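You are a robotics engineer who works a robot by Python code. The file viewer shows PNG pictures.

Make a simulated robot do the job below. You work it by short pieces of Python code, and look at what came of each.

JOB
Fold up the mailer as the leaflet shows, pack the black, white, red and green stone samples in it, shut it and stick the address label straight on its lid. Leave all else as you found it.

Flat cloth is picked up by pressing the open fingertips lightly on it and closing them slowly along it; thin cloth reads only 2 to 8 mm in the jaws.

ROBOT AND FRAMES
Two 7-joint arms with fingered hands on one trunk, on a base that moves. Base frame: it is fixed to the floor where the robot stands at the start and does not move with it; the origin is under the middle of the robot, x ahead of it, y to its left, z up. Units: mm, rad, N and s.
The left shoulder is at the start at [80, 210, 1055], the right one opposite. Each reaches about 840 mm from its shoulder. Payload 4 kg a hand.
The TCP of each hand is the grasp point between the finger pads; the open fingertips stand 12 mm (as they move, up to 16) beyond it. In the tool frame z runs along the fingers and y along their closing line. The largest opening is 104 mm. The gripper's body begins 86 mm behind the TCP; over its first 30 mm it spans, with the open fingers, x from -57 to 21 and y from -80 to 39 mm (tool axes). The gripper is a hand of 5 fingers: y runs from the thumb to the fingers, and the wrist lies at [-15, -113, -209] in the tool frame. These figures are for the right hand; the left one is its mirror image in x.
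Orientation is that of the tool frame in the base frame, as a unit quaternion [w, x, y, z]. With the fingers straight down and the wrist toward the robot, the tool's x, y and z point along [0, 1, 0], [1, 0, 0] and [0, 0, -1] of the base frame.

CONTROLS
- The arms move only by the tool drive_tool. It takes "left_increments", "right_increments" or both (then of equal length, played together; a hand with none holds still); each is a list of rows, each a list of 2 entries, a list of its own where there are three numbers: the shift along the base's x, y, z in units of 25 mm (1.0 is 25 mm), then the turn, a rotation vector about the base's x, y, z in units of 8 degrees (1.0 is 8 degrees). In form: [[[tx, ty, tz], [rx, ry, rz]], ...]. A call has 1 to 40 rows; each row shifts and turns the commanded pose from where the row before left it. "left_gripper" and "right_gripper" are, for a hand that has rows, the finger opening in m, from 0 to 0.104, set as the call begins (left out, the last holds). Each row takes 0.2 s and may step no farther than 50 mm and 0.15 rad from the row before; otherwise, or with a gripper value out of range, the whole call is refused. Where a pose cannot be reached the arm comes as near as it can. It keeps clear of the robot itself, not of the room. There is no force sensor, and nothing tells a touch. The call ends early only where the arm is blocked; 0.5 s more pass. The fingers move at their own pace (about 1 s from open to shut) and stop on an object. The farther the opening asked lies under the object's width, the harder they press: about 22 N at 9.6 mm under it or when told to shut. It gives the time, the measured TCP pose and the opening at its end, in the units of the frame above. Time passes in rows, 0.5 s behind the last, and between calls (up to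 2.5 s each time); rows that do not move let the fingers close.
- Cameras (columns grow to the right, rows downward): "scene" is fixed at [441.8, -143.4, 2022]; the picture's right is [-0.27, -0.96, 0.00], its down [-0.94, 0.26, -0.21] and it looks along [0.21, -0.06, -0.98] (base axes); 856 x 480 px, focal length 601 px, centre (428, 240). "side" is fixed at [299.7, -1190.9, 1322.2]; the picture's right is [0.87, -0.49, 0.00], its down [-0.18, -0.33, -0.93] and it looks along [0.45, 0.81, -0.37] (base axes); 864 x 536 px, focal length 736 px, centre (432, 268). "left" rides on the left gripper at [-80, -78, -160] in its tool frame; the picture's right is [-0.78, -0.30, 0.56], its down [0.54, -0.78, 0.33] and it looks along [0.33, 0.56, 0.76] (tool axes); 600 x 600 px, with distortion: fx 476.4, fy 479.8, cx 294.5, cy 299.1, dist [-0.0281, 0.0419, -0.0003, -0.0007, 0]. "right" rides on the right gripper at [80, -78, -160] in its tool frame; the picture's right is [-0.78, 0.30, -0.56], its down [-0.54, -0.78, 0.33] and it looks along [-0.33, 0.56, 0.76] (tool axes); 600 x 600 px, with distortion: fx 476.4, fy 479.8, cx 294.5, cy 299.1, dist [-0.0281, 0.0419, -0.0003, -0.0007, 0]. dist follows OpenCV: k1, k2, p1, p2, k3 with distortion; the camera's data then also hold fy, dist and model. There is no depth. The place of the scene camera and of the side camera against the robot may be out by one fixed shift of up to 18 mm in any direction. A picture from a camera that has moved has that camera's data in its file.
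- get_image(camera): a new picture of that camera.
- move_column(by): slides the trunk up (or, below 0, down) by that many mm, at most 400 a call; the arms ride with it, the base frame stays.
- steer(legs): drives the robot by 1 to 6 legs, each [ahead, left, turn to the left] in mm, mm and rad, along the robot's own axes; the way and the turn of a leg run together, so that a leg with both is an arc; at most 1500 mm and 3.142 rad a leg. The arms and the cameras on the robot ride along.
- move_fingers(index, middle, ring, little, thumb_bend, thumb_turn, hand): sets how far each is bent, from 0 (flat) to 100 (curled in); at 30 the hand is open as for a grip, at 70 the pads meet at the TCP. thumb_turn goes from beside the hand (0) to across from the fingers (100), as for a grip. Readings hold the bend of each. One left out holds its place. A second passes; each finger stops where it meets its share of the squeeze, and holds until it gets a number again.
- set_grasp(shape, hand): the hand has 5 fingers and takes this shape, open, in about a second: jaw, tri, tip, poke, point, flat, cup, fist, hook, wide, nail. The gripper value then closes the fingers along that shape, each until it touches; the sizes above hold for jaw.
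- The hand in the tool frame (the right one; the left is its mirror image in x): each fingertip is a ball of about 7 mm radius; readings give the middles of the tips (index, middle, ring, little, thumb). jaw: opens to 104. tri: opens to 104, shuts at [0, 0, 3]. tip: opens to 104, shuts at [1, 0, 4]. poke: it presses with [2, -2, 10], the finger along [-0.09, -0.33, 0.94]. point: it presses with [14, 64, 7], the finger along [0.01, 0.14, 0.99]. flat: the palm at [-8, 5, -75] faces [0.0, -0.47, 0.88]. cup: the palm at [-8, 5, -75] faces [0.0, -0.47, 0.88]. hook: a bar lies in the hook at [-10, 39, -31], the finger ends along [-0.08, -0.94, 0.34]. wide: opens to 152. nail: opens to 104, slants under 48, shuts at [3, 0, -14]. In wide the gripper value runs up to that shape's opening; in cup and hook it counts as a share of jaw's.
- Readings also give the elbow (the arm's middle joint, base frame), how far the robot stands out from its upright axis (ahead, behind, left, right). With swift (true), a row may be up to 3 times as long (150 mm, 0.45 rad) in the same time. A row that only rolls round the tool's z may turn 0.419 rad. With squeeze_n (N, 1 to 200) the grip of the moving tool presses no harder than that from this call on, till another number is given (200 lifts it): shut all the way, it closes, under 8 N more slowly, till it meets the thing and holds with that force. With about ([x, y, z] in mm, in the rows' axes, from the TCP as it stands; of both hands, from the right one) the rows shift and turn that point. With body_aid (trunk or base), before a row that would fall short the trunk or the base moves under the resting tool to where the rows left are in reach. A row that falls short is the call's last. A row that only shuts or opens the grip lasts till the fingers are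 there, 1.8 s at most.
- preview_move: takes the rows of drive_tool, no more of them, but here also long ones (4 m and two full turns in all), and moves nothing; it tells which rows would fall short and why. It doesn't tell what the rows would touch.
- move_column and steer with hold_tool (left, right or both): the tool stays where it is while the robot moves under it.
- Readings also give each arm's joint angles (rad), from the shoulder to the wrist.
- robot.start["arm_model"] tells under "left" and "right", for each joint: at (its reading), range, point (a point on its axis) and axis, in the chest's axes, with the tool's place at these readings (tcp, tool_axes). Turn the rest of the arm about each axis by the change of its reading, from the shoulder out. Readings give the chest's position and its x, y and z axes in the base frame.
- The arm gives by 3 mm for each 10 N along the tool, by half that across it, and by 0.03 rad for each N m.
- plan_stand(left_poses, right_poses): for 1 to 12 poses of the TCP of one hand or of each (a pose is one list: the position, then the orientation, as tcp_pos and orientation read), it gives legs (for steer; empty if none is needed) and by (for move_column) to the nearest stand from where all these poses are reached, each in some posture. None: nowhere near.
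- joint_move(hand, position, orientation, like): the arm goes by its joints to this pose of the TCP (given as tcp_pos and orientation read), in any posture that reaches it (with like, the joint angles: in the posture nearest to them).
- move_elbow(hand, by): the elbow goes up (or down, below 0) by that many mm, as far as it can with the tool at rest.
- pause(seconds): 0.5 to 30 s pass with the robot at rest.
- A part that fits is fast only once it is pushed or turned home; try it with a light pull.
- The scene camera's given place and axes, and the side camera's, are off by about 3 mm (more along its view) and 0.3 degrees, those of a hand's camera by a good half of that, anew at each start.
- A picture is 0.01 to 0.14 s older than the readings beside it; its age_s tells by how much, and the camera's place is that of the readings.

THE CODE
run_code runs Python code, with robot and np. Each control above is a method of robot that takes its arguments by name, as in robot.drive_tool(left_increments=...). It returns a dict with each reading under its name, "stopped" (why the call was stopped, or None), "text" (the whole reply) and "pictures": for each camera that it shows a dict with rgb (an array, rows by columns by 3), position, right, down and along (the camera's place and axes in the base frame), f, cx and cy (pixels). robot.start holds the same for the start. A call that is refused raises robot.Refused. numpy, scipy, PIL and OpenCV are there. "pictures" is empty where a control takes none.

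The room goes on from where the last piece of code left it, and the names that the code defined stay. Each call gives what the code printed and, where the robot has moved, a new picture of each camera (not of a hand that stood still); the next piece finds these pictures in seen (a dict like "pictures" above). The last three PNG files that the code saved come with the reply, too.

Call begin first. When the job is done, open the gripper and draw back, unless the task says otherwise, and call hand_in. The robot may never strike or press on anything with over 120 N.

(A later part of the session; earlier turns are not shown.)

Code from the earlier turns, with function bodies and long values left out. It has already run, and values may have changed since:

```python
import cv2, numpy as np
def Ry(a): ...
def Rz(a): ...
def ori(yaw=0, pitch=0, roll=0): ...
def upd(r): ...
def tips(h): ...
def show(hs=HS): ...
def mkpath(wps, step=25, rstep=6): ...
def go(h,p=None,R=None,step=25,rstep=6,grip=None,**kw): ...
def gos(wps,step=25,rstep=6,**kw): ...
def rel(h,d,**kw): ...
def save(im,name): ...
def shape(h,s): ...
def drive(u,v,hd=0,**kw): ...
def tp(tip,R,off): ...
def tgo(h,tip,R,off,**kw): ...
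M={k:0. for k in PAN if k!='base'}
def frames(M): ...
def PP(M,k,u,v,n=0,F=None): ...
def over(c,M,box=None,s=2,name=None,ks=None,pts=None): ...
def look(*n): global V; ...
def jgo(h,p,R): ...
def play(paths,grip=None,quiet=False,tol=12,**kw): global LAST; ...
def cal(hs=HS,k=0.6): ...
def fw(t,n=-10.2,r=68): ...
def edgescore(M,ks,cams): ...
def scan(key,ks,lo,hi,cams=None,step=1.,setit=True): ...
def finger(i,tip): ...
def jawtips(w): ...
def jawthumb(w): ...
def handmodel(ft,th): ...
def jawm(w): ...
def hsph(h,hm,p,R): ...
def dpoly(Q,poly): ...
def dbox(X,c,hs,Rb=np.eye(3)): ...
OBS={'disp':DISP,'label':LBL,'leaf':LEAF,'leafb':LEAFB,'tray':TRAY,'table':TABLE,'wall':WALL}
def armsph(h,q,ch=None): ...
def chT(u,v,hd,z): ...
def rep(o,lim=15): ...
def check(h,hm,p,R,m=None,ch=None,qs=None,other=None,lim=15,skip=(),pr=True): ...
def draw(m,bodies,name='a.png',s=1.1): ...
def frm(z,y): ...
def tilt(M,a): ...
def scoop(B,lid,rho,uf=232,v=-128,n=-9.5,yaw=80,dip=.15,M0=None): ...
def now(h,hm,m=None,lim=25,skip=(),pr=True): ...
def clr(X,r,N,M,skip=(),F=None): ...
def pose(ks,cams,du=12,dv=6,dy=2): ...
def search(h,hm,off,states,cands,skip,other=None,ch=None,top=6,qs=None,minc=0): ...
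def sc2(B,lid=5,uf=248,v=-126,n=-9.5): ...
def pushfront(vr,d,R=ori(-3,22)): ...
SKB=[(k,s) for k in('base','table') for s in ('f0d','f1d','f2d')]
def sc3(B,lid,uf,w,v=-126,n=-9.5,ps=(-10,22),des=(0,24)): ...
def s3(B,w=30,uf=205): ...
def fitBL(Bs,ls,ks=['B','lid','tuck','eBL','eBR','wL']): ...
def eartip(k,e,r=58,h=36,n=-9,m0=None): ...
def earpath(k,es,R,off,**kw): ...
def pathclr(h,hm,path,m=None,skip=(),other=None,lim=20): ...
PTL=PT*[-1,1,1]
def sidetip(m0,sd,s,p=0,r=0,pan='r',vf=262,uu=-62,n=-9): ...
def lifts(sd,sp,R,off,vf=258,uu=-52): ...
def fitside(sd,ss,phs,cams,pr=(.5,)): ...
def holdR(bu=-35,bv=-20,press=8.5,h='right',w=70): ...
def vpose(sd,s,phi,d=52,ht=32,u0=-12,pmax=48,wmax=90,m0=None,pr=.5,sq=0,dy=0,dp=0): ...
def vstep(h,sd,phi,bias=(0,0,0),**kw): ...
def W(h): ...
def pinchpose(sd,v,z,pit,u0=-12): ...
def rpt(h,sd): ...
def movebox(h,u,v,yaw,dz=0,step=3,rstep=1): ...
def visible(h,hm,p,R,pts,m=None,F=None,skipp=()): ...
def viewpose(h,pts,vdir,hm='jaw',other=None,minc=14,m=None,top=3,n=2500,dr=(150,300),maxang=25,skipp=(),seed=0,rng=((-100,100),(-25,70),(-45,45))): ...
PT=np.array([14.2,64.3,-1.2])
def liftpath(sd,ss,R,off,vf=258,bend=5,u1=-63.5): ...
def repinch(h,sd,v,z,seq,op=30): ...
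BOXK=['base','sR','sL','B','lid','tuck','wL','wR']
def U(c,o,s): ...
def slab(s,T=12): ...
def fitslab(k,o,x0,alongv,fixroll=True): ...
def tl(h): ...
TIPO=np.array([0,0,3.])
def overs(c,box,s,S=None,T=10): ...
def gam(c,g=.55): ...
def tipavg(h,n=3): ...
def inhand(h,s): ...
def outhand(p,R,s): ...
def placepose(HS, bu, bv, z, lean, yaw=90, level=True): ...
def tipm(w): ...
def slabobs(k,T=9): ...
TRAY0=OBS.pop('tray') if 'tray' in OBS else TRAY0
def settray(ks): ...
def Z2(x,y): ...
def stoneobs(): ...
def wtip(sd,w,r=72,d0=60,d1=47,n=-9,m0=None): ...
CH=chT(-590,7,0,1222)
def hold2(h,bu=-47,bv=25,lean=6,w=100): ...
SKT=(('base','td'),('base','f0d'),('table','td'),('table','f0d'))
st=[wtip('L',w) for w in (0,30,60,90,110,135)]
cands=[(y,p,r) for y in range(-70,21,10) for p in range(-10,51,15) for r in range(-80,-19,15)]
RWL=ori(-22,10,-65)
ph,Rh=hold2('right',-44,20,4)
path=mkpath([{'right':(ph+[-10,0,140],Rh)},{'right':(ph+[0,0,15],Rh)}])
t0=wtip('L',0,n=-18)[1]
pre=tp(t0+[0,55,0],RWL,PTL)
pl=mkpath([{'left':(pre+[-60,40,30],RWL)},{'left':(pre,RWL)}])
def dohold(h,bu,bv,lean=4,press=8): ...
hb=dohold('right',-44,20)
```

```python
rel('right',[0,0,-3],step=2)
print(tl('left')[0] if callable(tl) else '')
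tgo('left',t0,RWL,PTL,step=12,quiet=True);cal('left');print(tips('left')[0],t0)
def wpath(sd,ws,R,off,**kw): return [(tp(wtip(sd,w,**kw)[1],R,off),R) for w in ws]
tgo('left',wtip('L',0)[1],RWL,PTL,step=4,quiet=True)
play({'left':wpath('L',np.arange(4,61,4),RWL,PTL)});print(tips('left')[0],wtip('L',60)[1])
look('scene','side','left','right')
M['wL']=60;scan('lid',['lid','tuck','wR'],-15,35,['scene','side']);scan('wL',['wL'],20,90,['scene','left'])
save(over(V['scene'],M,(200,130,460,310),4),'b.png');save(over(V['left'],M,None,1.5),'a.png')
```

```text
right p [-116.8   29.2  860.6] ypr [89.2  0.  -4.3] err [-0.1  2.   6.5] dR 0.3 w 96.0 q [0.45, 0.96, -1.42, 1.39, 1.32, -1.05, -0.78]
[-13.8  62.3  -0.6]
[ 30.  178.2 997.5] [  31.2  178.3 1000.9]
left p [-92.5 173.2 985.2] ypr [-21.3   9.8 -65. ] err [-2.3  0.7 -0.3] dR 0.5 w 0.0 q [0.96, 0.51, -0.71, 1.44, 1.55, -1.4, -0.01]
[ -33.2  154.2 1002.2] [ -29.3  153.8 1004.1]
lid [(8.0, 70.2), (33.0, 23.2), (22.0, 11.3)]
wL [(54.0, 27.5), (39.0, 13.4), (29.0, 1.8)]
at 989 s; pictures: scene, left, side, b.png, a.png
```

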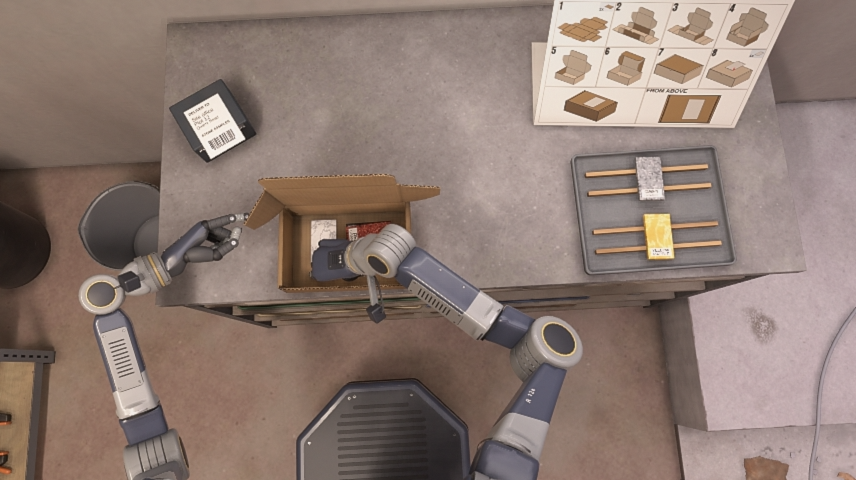

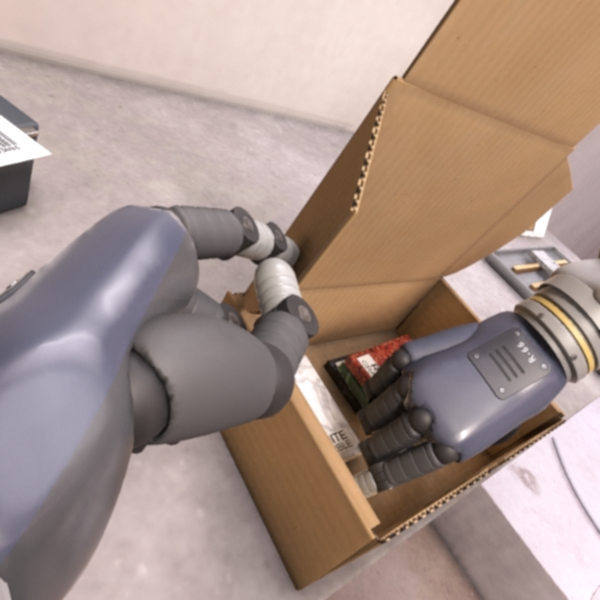

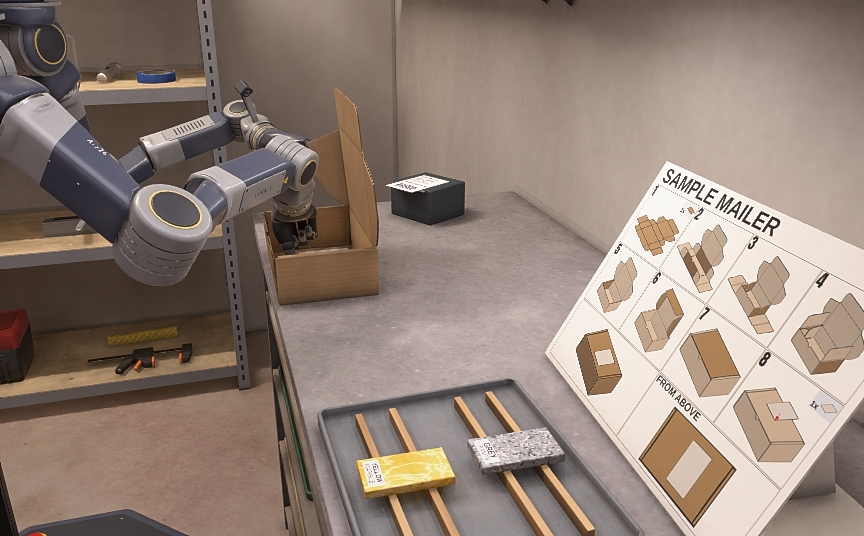

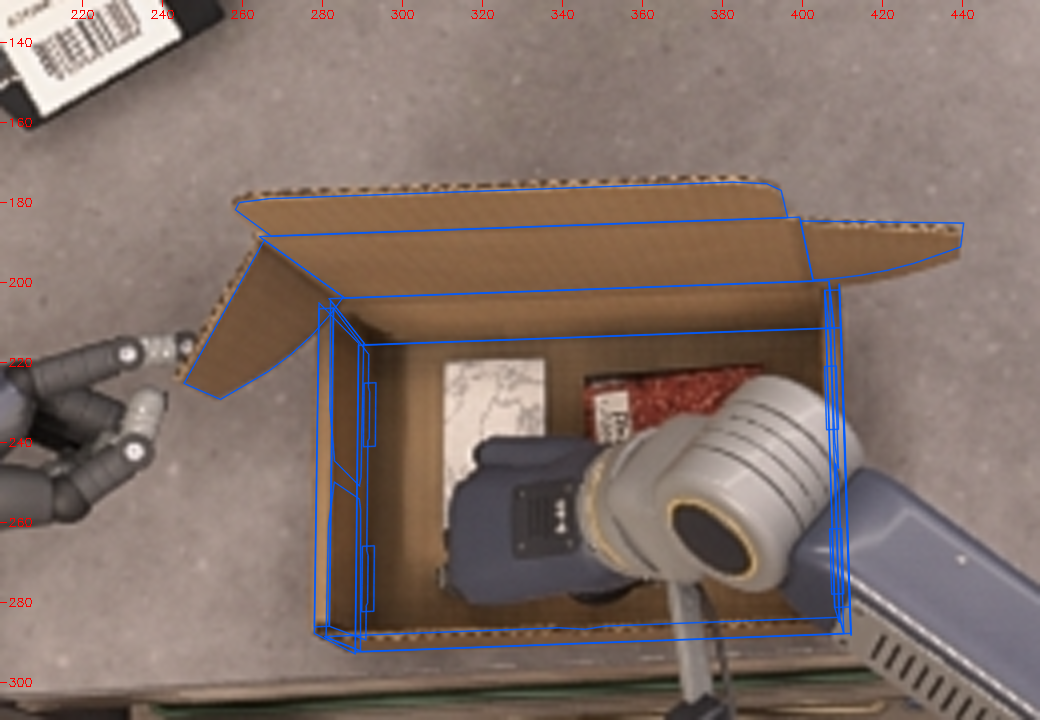

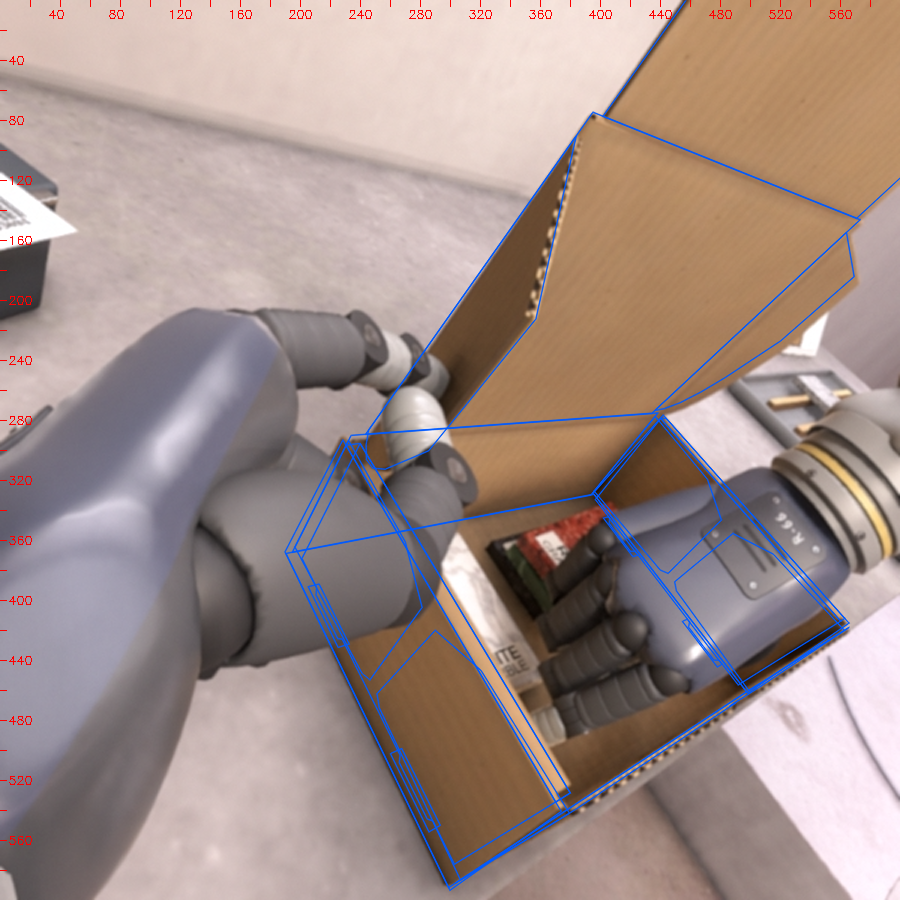

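```python
def inpanel(k,X,m=None):
    R,t=frames(m or M)[k];return (np.array(X)-t)@R
print(inpanel('wL',tips('left')[0])-[157,112,0])
M0={**M,'lid':2}
play({'left':wpath('L',np.arange(62,123,4),RWL,PTL,m0=M0)})
look('scene','side','left','right')
M['wL']=120;scan('lid',['lid','tuck','wR'],-25,25,['scene','side']);scan('wL',['wL'],90,145,['scene','left']);print(inpanel('wL',tips('left')[0])-[157,112,0])
save(over(V['scene'],M,(200,130,460,310),4),'b.png');save(over(V['left'],M,None,1.5),'a.png')
```

```text
[76.3 48.6 -8.1]
left p [-98.6 120.7 983.8] ypr [-22.1  10.3 -65.1] err [-1.   0.6  0.4] dR 0.3 w 0.0 q [0.91, 0.41, -0.75, 1.55, 1.47, -1.32, 0.05]
lid [(4.0, 66.3), (23.0, 18.0), (25.0, 13.6)]
wL [(122.0, 12.1), (124.0, 11.4), (126.0, 10.2)]
[72.8 48.  -9.1]
at 993 s; pictures: scene, left, side, b.png, a.png
```

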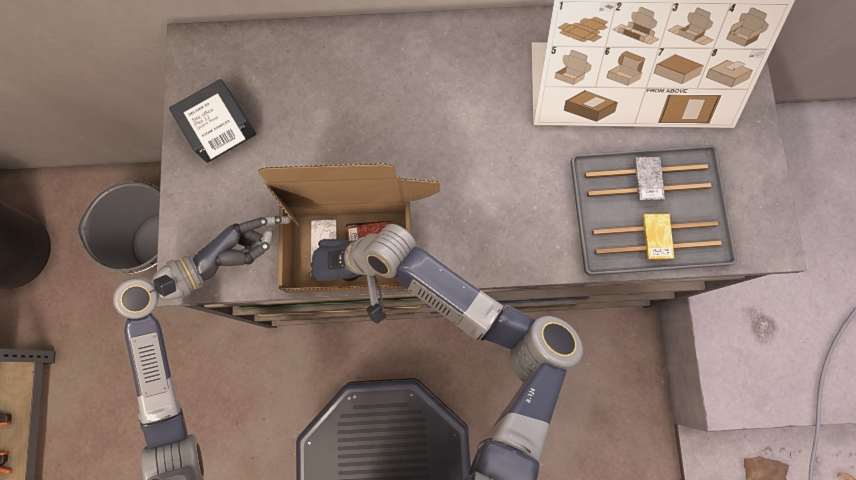

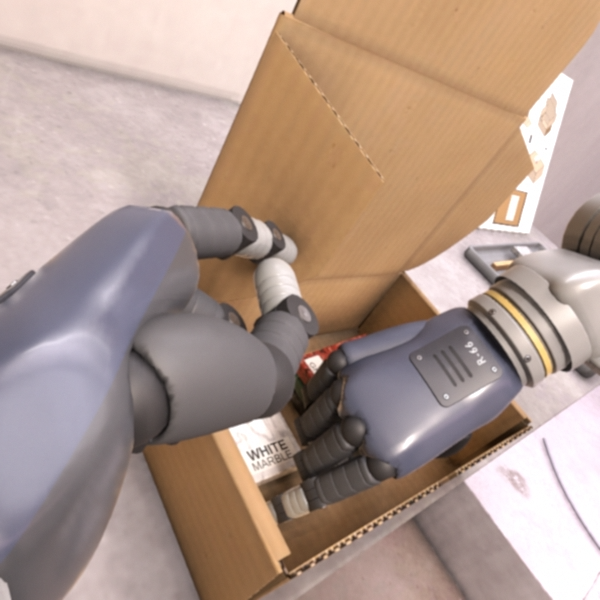

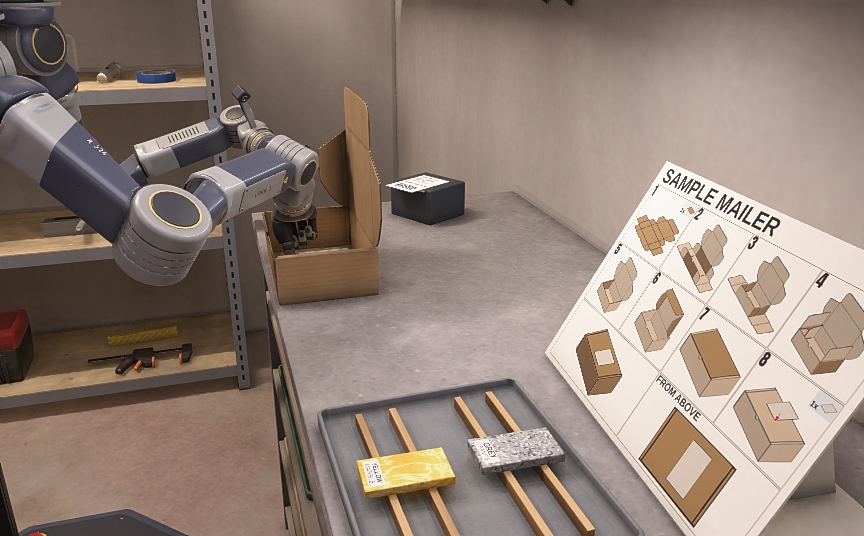

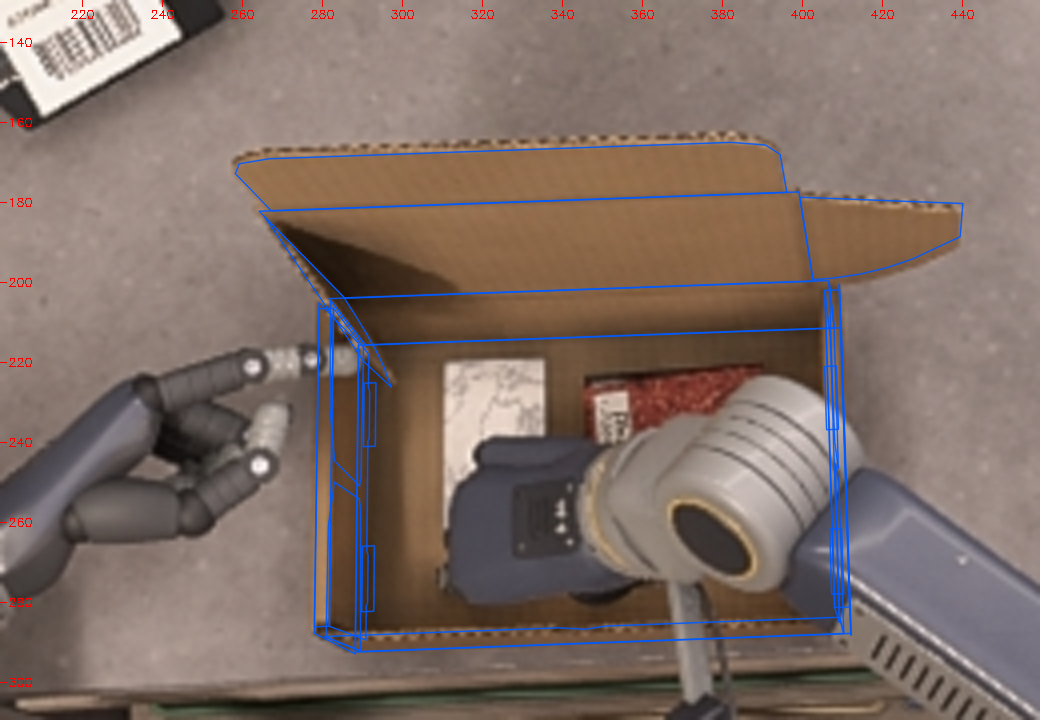

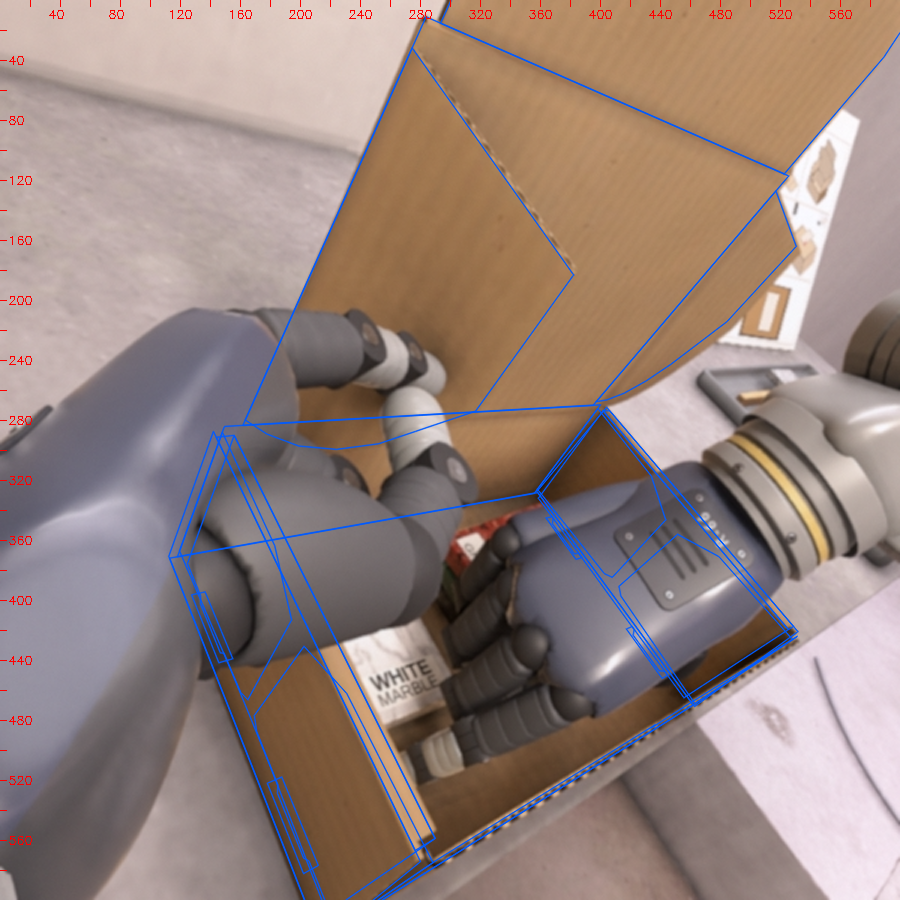

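```python
play({'left':wpath('L',np.arange(118,59,-6),RWL,PTL,m0=M0)},quiet=True);upd(robot.pause(seconds=1))
look('scene','side','left')
scan('lid',['lid','tuck','wR'],-25,25,['scene','side']);scan('wL',['wL'],60,125,['scene','left'],step=.5);print(inpanel('wL',tips('left')[0])-[157,112,0])
save(over(V['scene'],M,(200,130,460,310),4),'b.png');save(over(V['left'],M,None,1.5),'a.png')
```

```text
lid [(3.0, 72.6), (9.0, 23.5), (22.0, 11.9)]
wL [(82.5, 19.0), (81.0, 13.9), (91.5, 3.2)]
[ 70.7  48.7 -24.6]
at 996 s; pictures: scene, left, side, b.png, a.png
```

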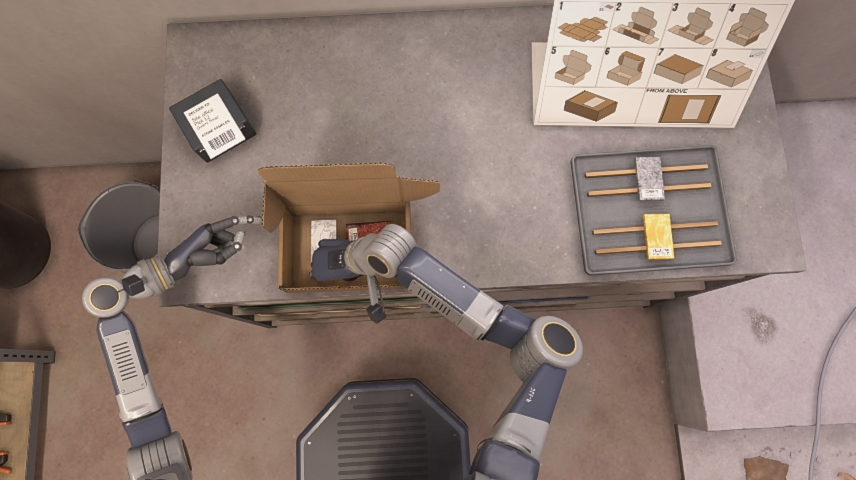

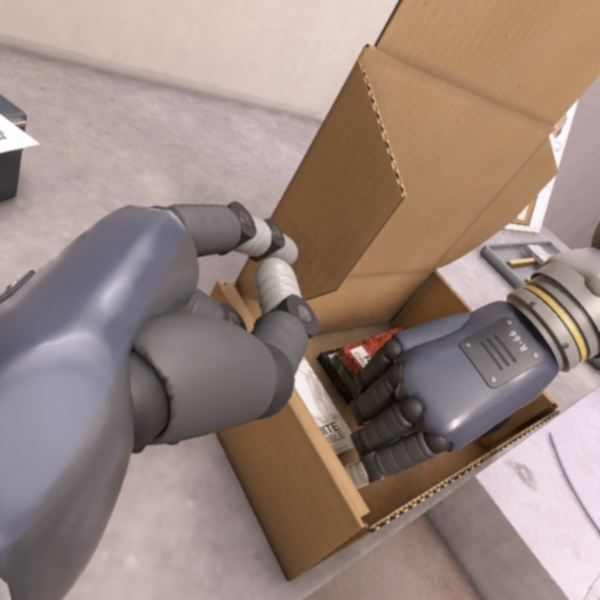

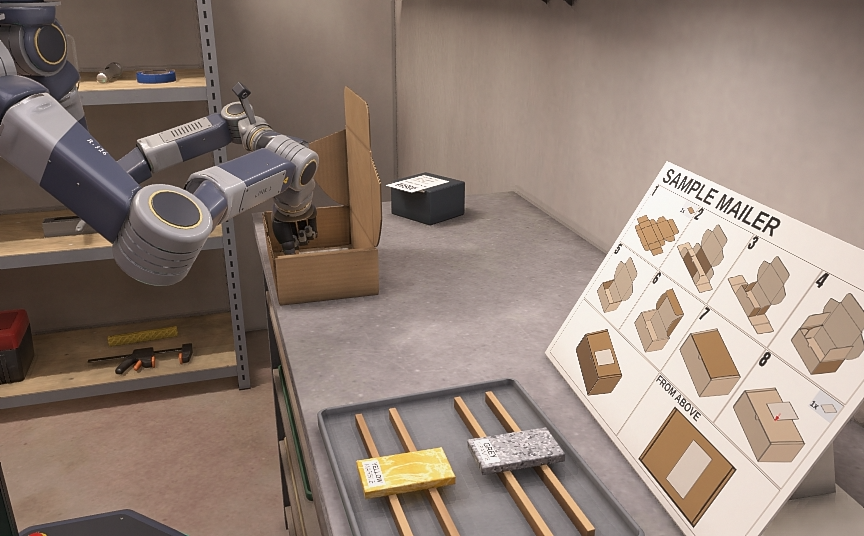

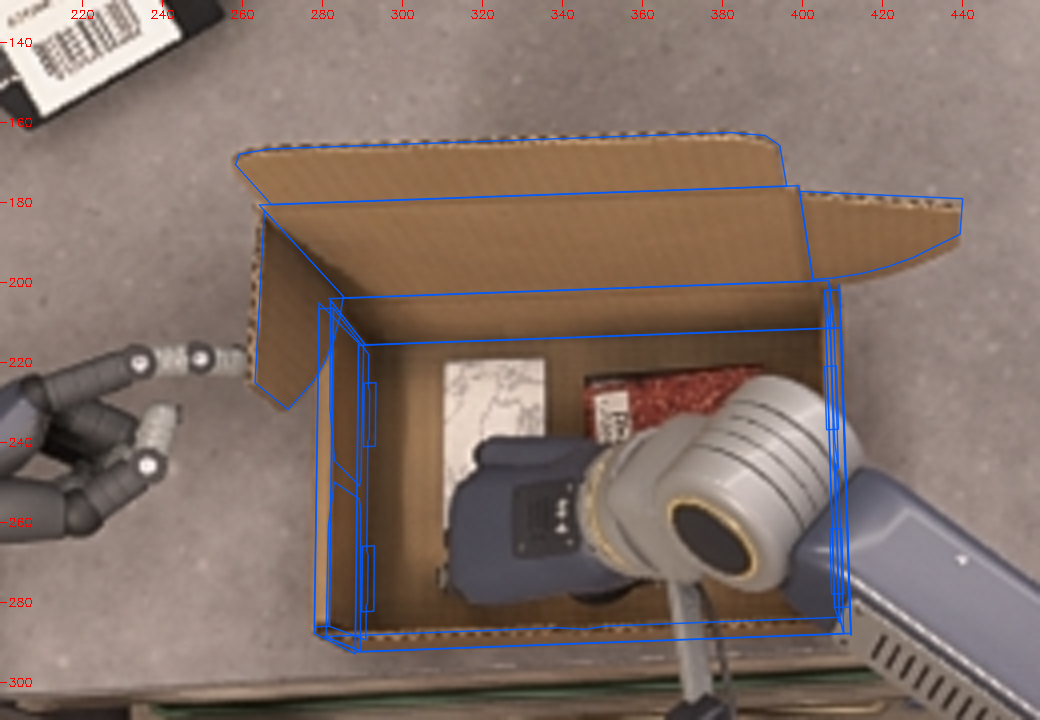

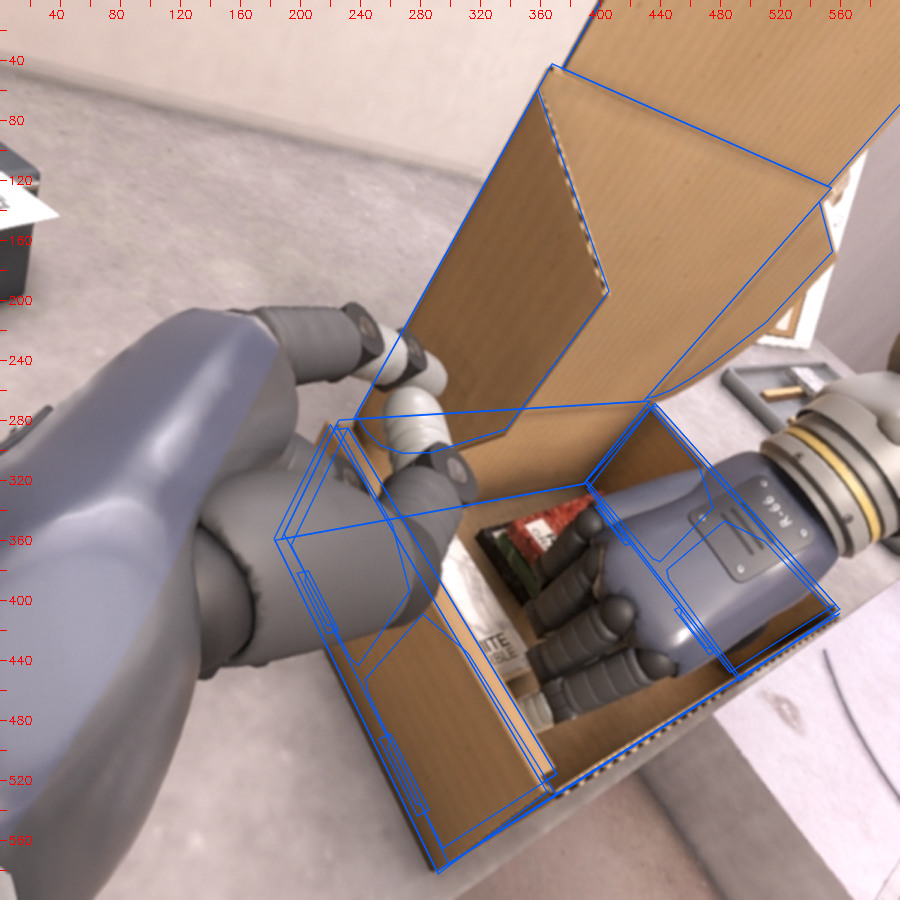

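```python
look('scene','left');scan('wL',['wL'],60,125,['scene','left'],step=.5)
play({'left':wpath('L',np.r_[np.arange(70,123,6),np.arange(124,135,2.5)],RWL,PTL,m0=M0)},quiet=True)
look('scene','side','left');M['wL']=134
scan('lid',['lid','tuck','wR'],-25,25,['scene','side']);scan('wL',['wL'],115,150,['scene','left'],step=.5);print(inpanel('wL',tips('left')[0])-[157,112,0])
save(over(V['left'],M,None,1.2),'b.png')
play({'left':wpath('L',np.arange(130,69,-5),RWL,PTL,m0=M0)},quiet=True);upd(robot.pause(seconds=1))
look('scene','side','left')
scan('lid',['lid','tuck','wR'],-25,25,['scene','side']);scan('wL',['wL'],60,125,['scene','left'],step=.5)
upd(robot.pause(seconds=15));look('scene','side','left');scan('wL',['wL'],60,125,['scene','left'],step=.5)
save(over(V['left'],M,None,1.5),'a.png')
```

```text
wL [(82.5, 19.0), (92.0, 3.1), (94.5, 2.5)]
lid [(2.0, 75.5), (23.0, 22.7), (-9.0, 8.3)]
wL [(126.5, 7.9), (131.5, 2.3), (116.0, 1.9)]
[70.9 52.3 -7. ]
lid [(2.0, 75.3), (8.0, 20.1), (-10.0, 10.5)]
wL [(91.5, 18.8), (112.5, 0.8), (60.0, 0.6)]
wL [(91.5, 18.5), (112.5, 0.9), (60.0, 0.3)]
at 1018 s; pictures: scene, left, side, b.png, a.png
```

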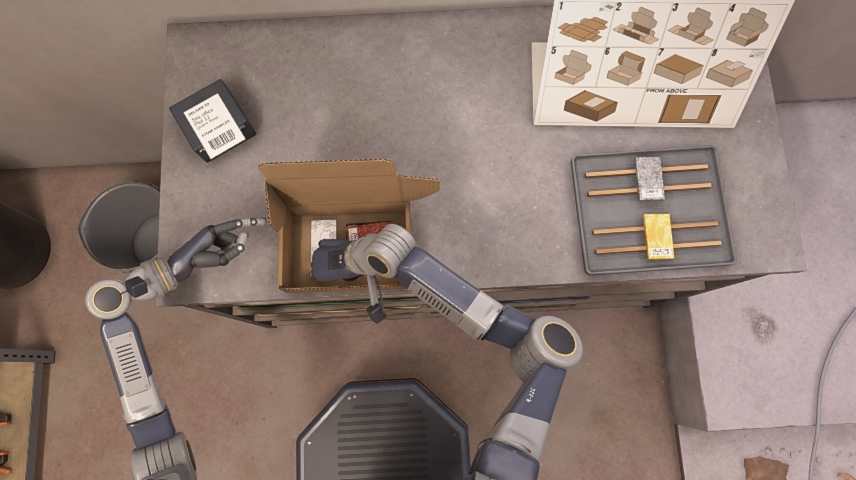

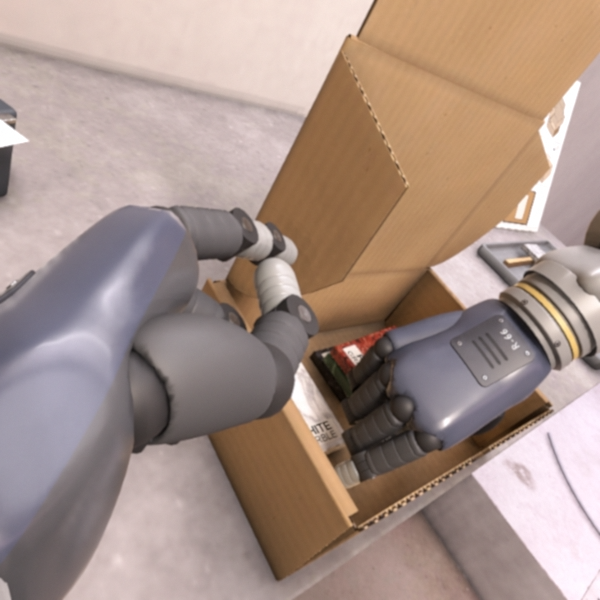

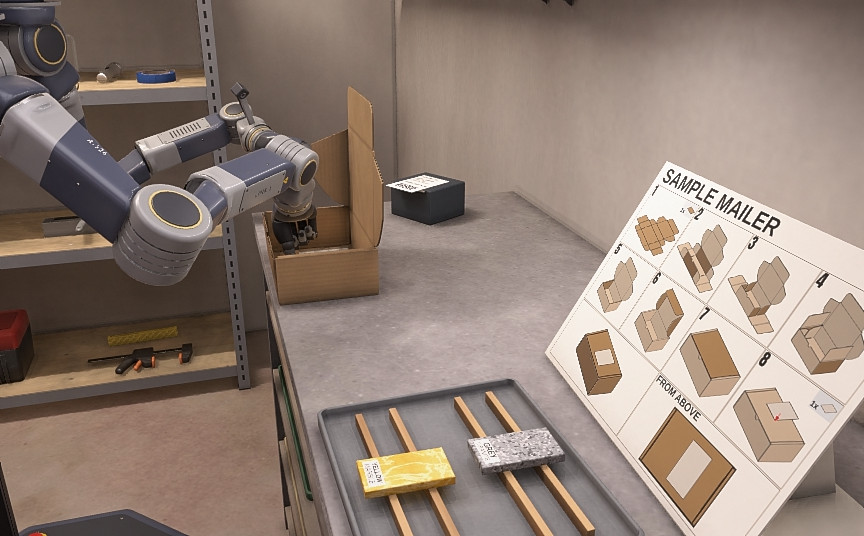

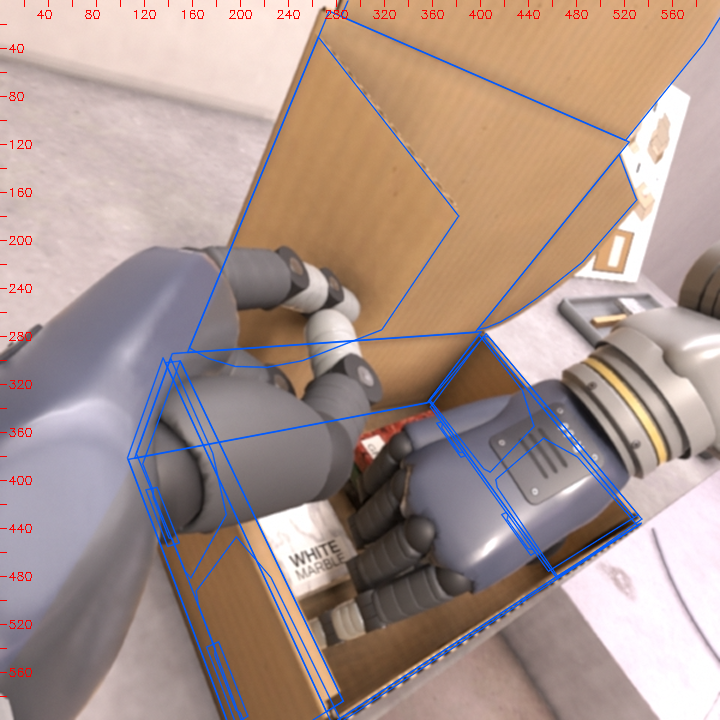

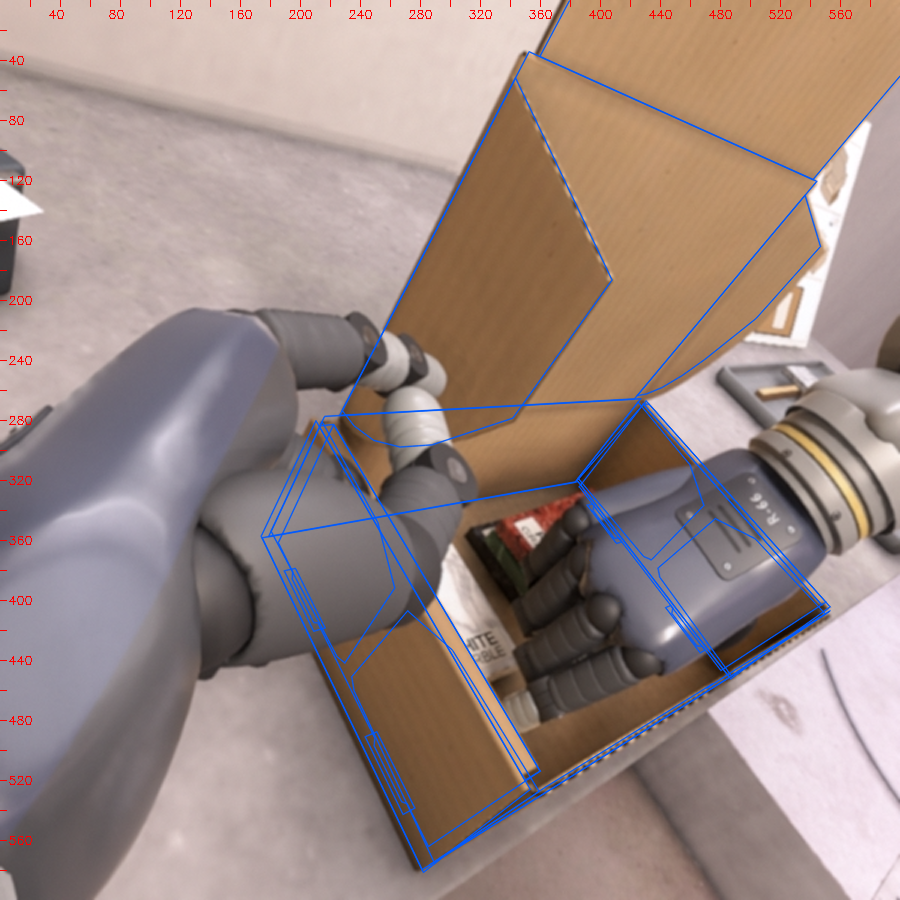

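```python
play({'left':wpath('L',np.r_[np.arange(80,123,6),np.arange(124,137,2.5)],RWL,PTL,m0=M0)},quiet=True)
play({'left':wpath('L',np.arange(132,74,-5),RWL,PTL,m0=M0)},quiet=True)
rel('left',[-30,60,10],quiet=True)
look('scene','side','left')
scan('lid',['lid','tuck','wR'],-25,25,['scene','side'],step=.5);scan('wL',['wL'],60,125,['scene','left'],step=.5)
save(over(V['left'],M,None,1.5),'a.png')
rel('right',[0,0,14],step=5,quiet=True);rel('right',[-10,0,130],quiet=True)
print(PT)
RWR=ori(22,10,65)
go('right',[-170,-230,1040],ori(45,5,30),quiet=True);shape('right','point')
look('scene','side','left');pose(BOXK,['scene','side'],du=4,dv=4,dy=1);save(over(V['scene'],M,(200,130,460,310),4),'b.png')
```

```text
lid [(2.0, 76.2), (7.5, 19.8), (-10.0, 10.6)]
wL [(98.0, 24.2), (110.0, 5.2), (125.0, 1.9)]
[14.2 64.3 -1.2]
pose {'u': -73.8, 'v': 8.0, 'yaw': -0.7}
at 1033 s; pictures: scene, right, left, side, a.png, b.png
```

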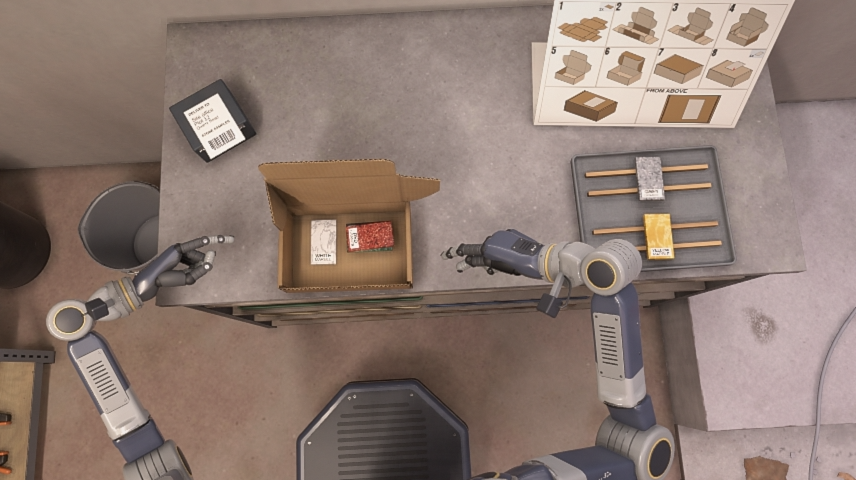

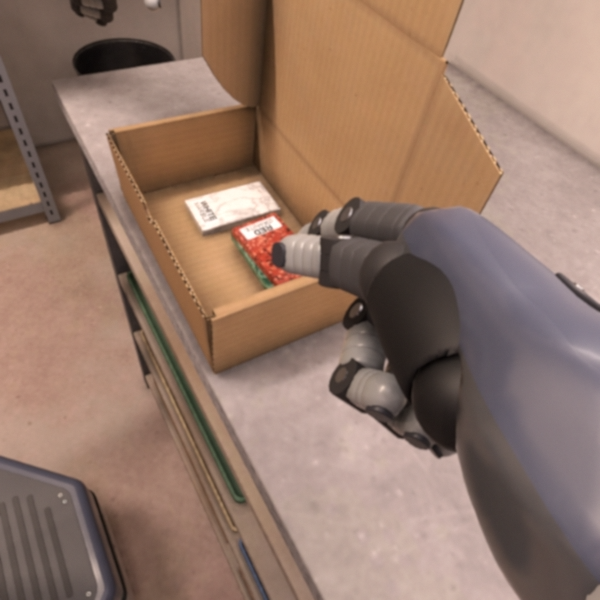

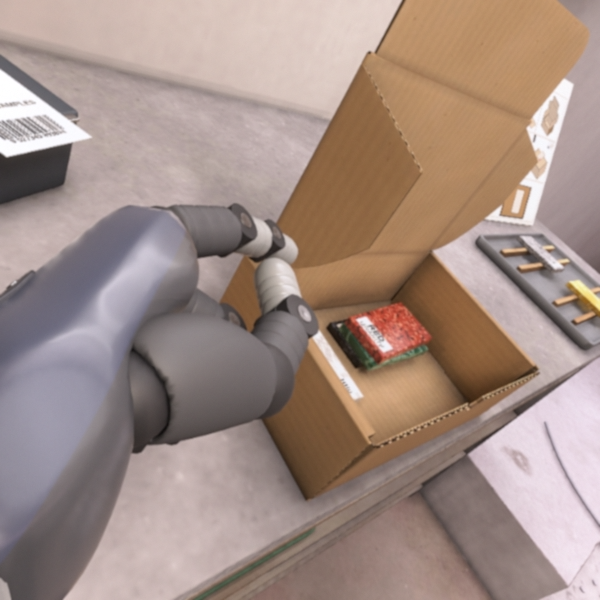

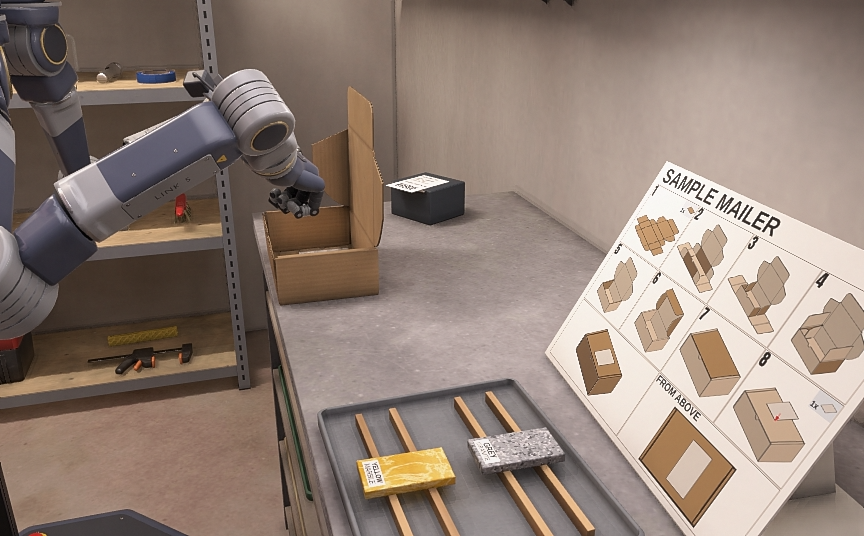

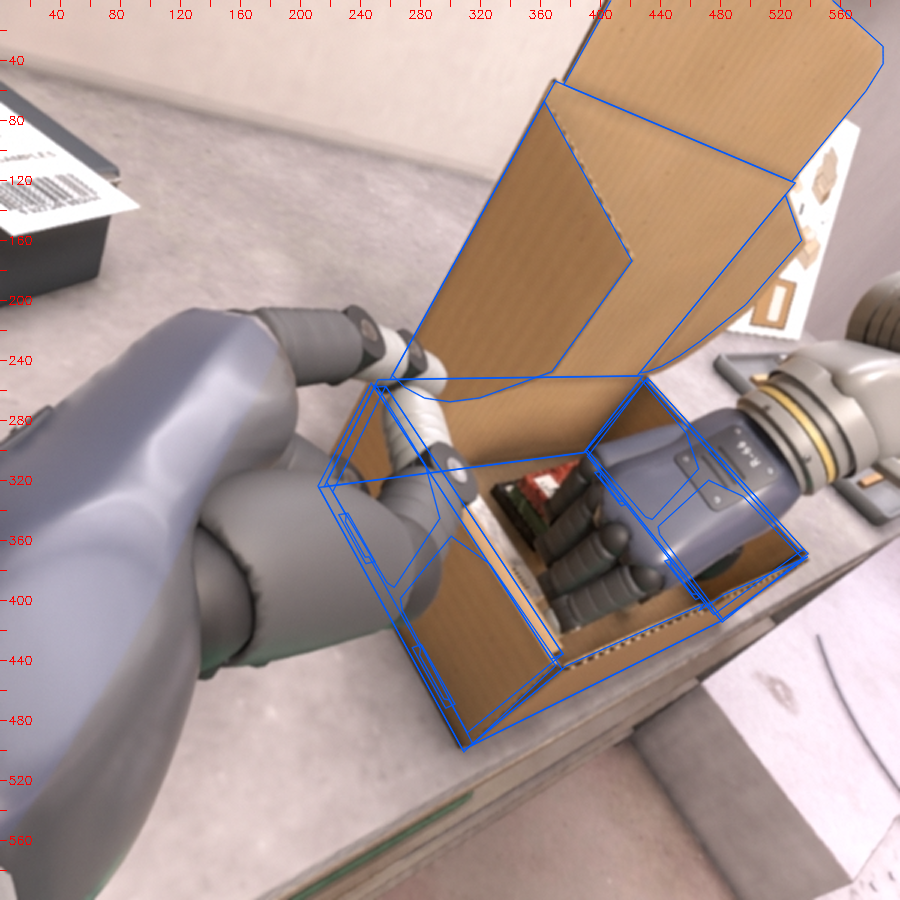

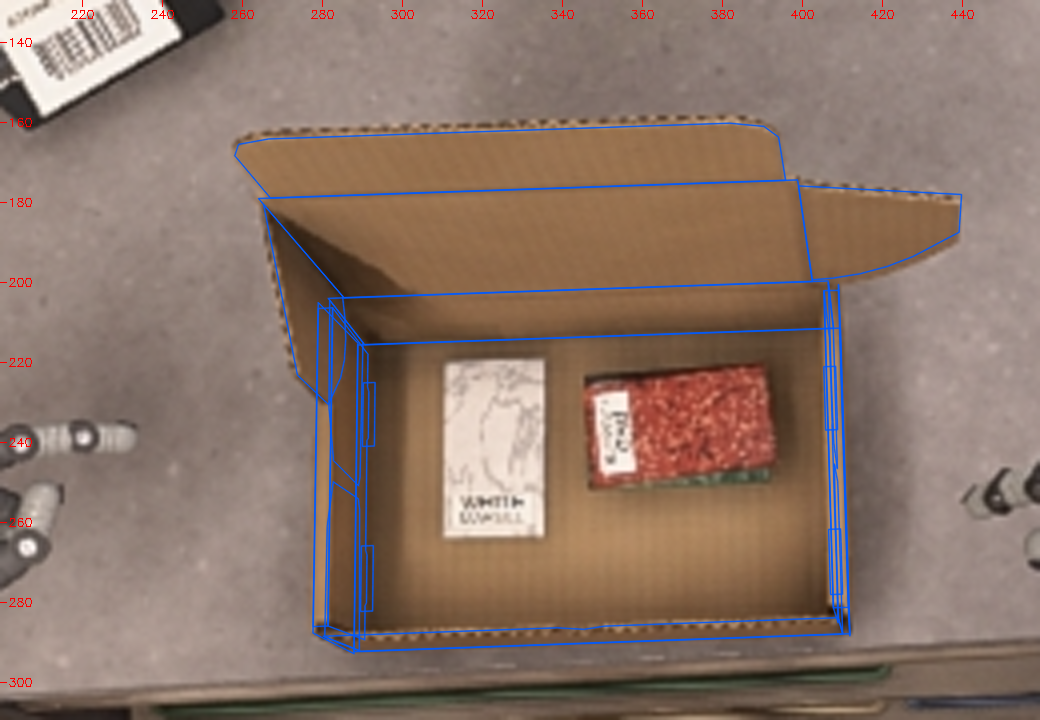

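```python
stoneobs()
hbl,_=check('left',tipm(98),*hold2('left',-46,-20,4),skip=SKT,lim=22)
for w in (0,45,90,136): check('right','point',tp(wtip('R',w)[1],RWR,PT),RWR,m=wtip('R',w)[0],other=hbl,skip=(('wR','f0d'),),lim=40)
t0=wtip('R',0,n=-19)[1];pre=tp(t0+[0,-55,0],RWR,PT)
pr_=mkpath([{'right':(pre+[-60,-40,30],RWR)},{'right':(pre,RWR)}]);pathclr('right','point',pr_['right'],lim=50)
ph,Rh=hold2('left',-46,-20,4)
pl=mkpath([{'left':([-190,190,1060],ori(-45,0,-25))},{'left':(ph+[-25,0,150],Rh)}]);pathclr('left','tip',pl['left'][3:],lim=50)
```

```text
left [-120.  -11.  863.] ik 0 [0.4, 0.8, -1.1, 1.4, 1.2, -1.3, -0.9] wL/wrist:5 F/palm:12 white/td:13 base/f0m:16 stack/f2p:18 table/f0m:19
right [ -46. -184.  984.] ik 0 [0.8, 0.6, -0.6, 1.2, 1.6, -1.4, -0.1] wR/f0m:7
right [ -88. -169.  984.] ik 0 [0.9, 0.5, -0.7, 1.4, 1.5, -1.4, -0.0] wR/f0m:15
right [-106. -132.  984.] ik 0 [1.0, 0.4, -0.7, 1.5, 1.5, -1.4, 0.0] wR/f0m:14
right [-93. -96. 984.] ik 0 [0.9, 0.4, -0.8, 1.5, 1.5, -1.3, 0.1] wR/f0m:5 lid/f0m:23 pR/f3p:39 sR/f3p:39
right 12 rows: wR/f0d@11:41
left 15 rows:
at 1033 s; pictures: none, as the robot has not moved
```

```python
def hold2(h,bu=-47,bv=25,lean=6,w=100,dy=0):
    sv=1 if h=='right' else -1;R=frames(M)['base'][0]@Rz(-dy*sv)@Ry(-lean)@ori(90*sv,0,0)
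    return tp(PP(M,'base',bu,bv,1.5+7.5),R,TIPO),R
for a in [(-46,-35,4,0),(-44,-30,7,0),(-40,-25,4,8),(-36,-22,3,12),(-40,-30,5,6)]:
    print(a,end=' ');check('left',tipm(98),*hold2('left',a[0],a[1],a[2],dy=a[3]),skip=SKT,lim=22)
```

```text
(-46, -35, 4, 0) left [-120.  -26.  863.] ik 0 [0.3, 0.8, -1.1, 1.4, 1.1, -1.2, -0.9] wL/wrist:9 F/palm:12 white/td:14 rR/f0m:14 base/f0m:16 eFR/f0m:17 stack/f2p:18 table/f0m:19 sR/f0m:21
(-44, -30, 7, 0) left [-118.  -21.  863.] ik 0 [0.4, 0.8, -1.2, 1.4, 1.1, -1.2, -0.9] F/palm:9 white/td:11 base/f0m:15 wL/wrist:16 table/f0m:18 stack/f2p:19 rR/f0m:19 eFR/f0m:22
(-40, -25, 4, 8) left [-114.  -17.  863.] ik 0 [0.4, 0.8, -1.2, 1.4, 1.1, -1.2, -0.7] stack/f2p:13 F/tb:14 white/td:14 wL/wrist:16 base/f0m:16 table/f0m:19
(-36, -22, 3, 12) left [-110.  -14.  863.] ik 0 [0.4, 0.8, -1.2, 1.4, 1.1, -1.2, -0.7] stack/f2p:10 white/td:14 wL/wrist:15 base/f0m:16 F/tb:17 table/f0m:19
(-40, -30, 5, 6) left [-114.  -22.  863.] ik 0 [0.4, 0.8, -1.2, 1.4, 1.1, -1.2, -0.8] white/td:13 stack/f2p:14 F/tb:14 base/f0m:16 wL/wrist:16 table/f0m:19 rR/f0m:19 eFR/f0m:22
at 1033 s; pictures: none, as the robot has not moved
```

```python
play(pr_,quiet=True);cal('right')
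ph,Rh=hold2('left',-41,-28,5,dy=6)
go('left',[-190,190,1060],ori(-45,0,-25),quiet=True);shape('left','tip')
pl=mkpath([{'left':(ph+[-35,0,150],Rh)},{'left':(ph+[-8,0,90],Rh)},{'left':(ph+[0,0,12],Rh)}]);c_=pathclr('left',tipm(100),pl['left'],lim=22)
assert c_>6
gos([{'left':(ph+[-35,0,150],Rh)}],grip={'left':96},quiet=True);cal('left')
gos([{'left':(ph+[-8,0,90],Rh)},{'left':(ph+[0,0,12],Rh)}],quiet=True);cal('left')
t=tips('left')[[0,4]];rel('left',[0,0,-(t[:,2].mean()-860.5)-11],step=4);print(tips('left')[[0,4]])
hbl=now('left',tipm(98),skip=SKT)
look('scene','side','left','right');scan('wR',['wR'],-10,20,['scene','right'])
save(over(V['right'],M,None,1.5),'a.png')
```

```text
left 16 rows: base/td@15:12 F/tb@15:14 table/td@15:15 white/td@15:16 rR/f0m@13:21 pR/f0m@13:21 wL/wrist@15:21
left p [-116.4  -21.3  860.9] ypr [-84.6   0.3   5.2] err [-0.7 -2.4  7.4] dR 0.4 w 95.7 q [0.41, 0.8, -1.23, 1.43, 1.1, -1.15, -0.75]
[[-110.3  -76.8  857.3]
 [-122.7   36.1  857.9]]
left now: F/tb:11 stack/f2p:13 base/f0m:13 white/td:15 table/f0m:16 wL/wrist:18 rR/f0m:20 eFR/f0m:22
wR [(1.0, 24.3), (20.0, -5.5)]
at 1046 s; pictures: scene, right, left, side, a.png
```

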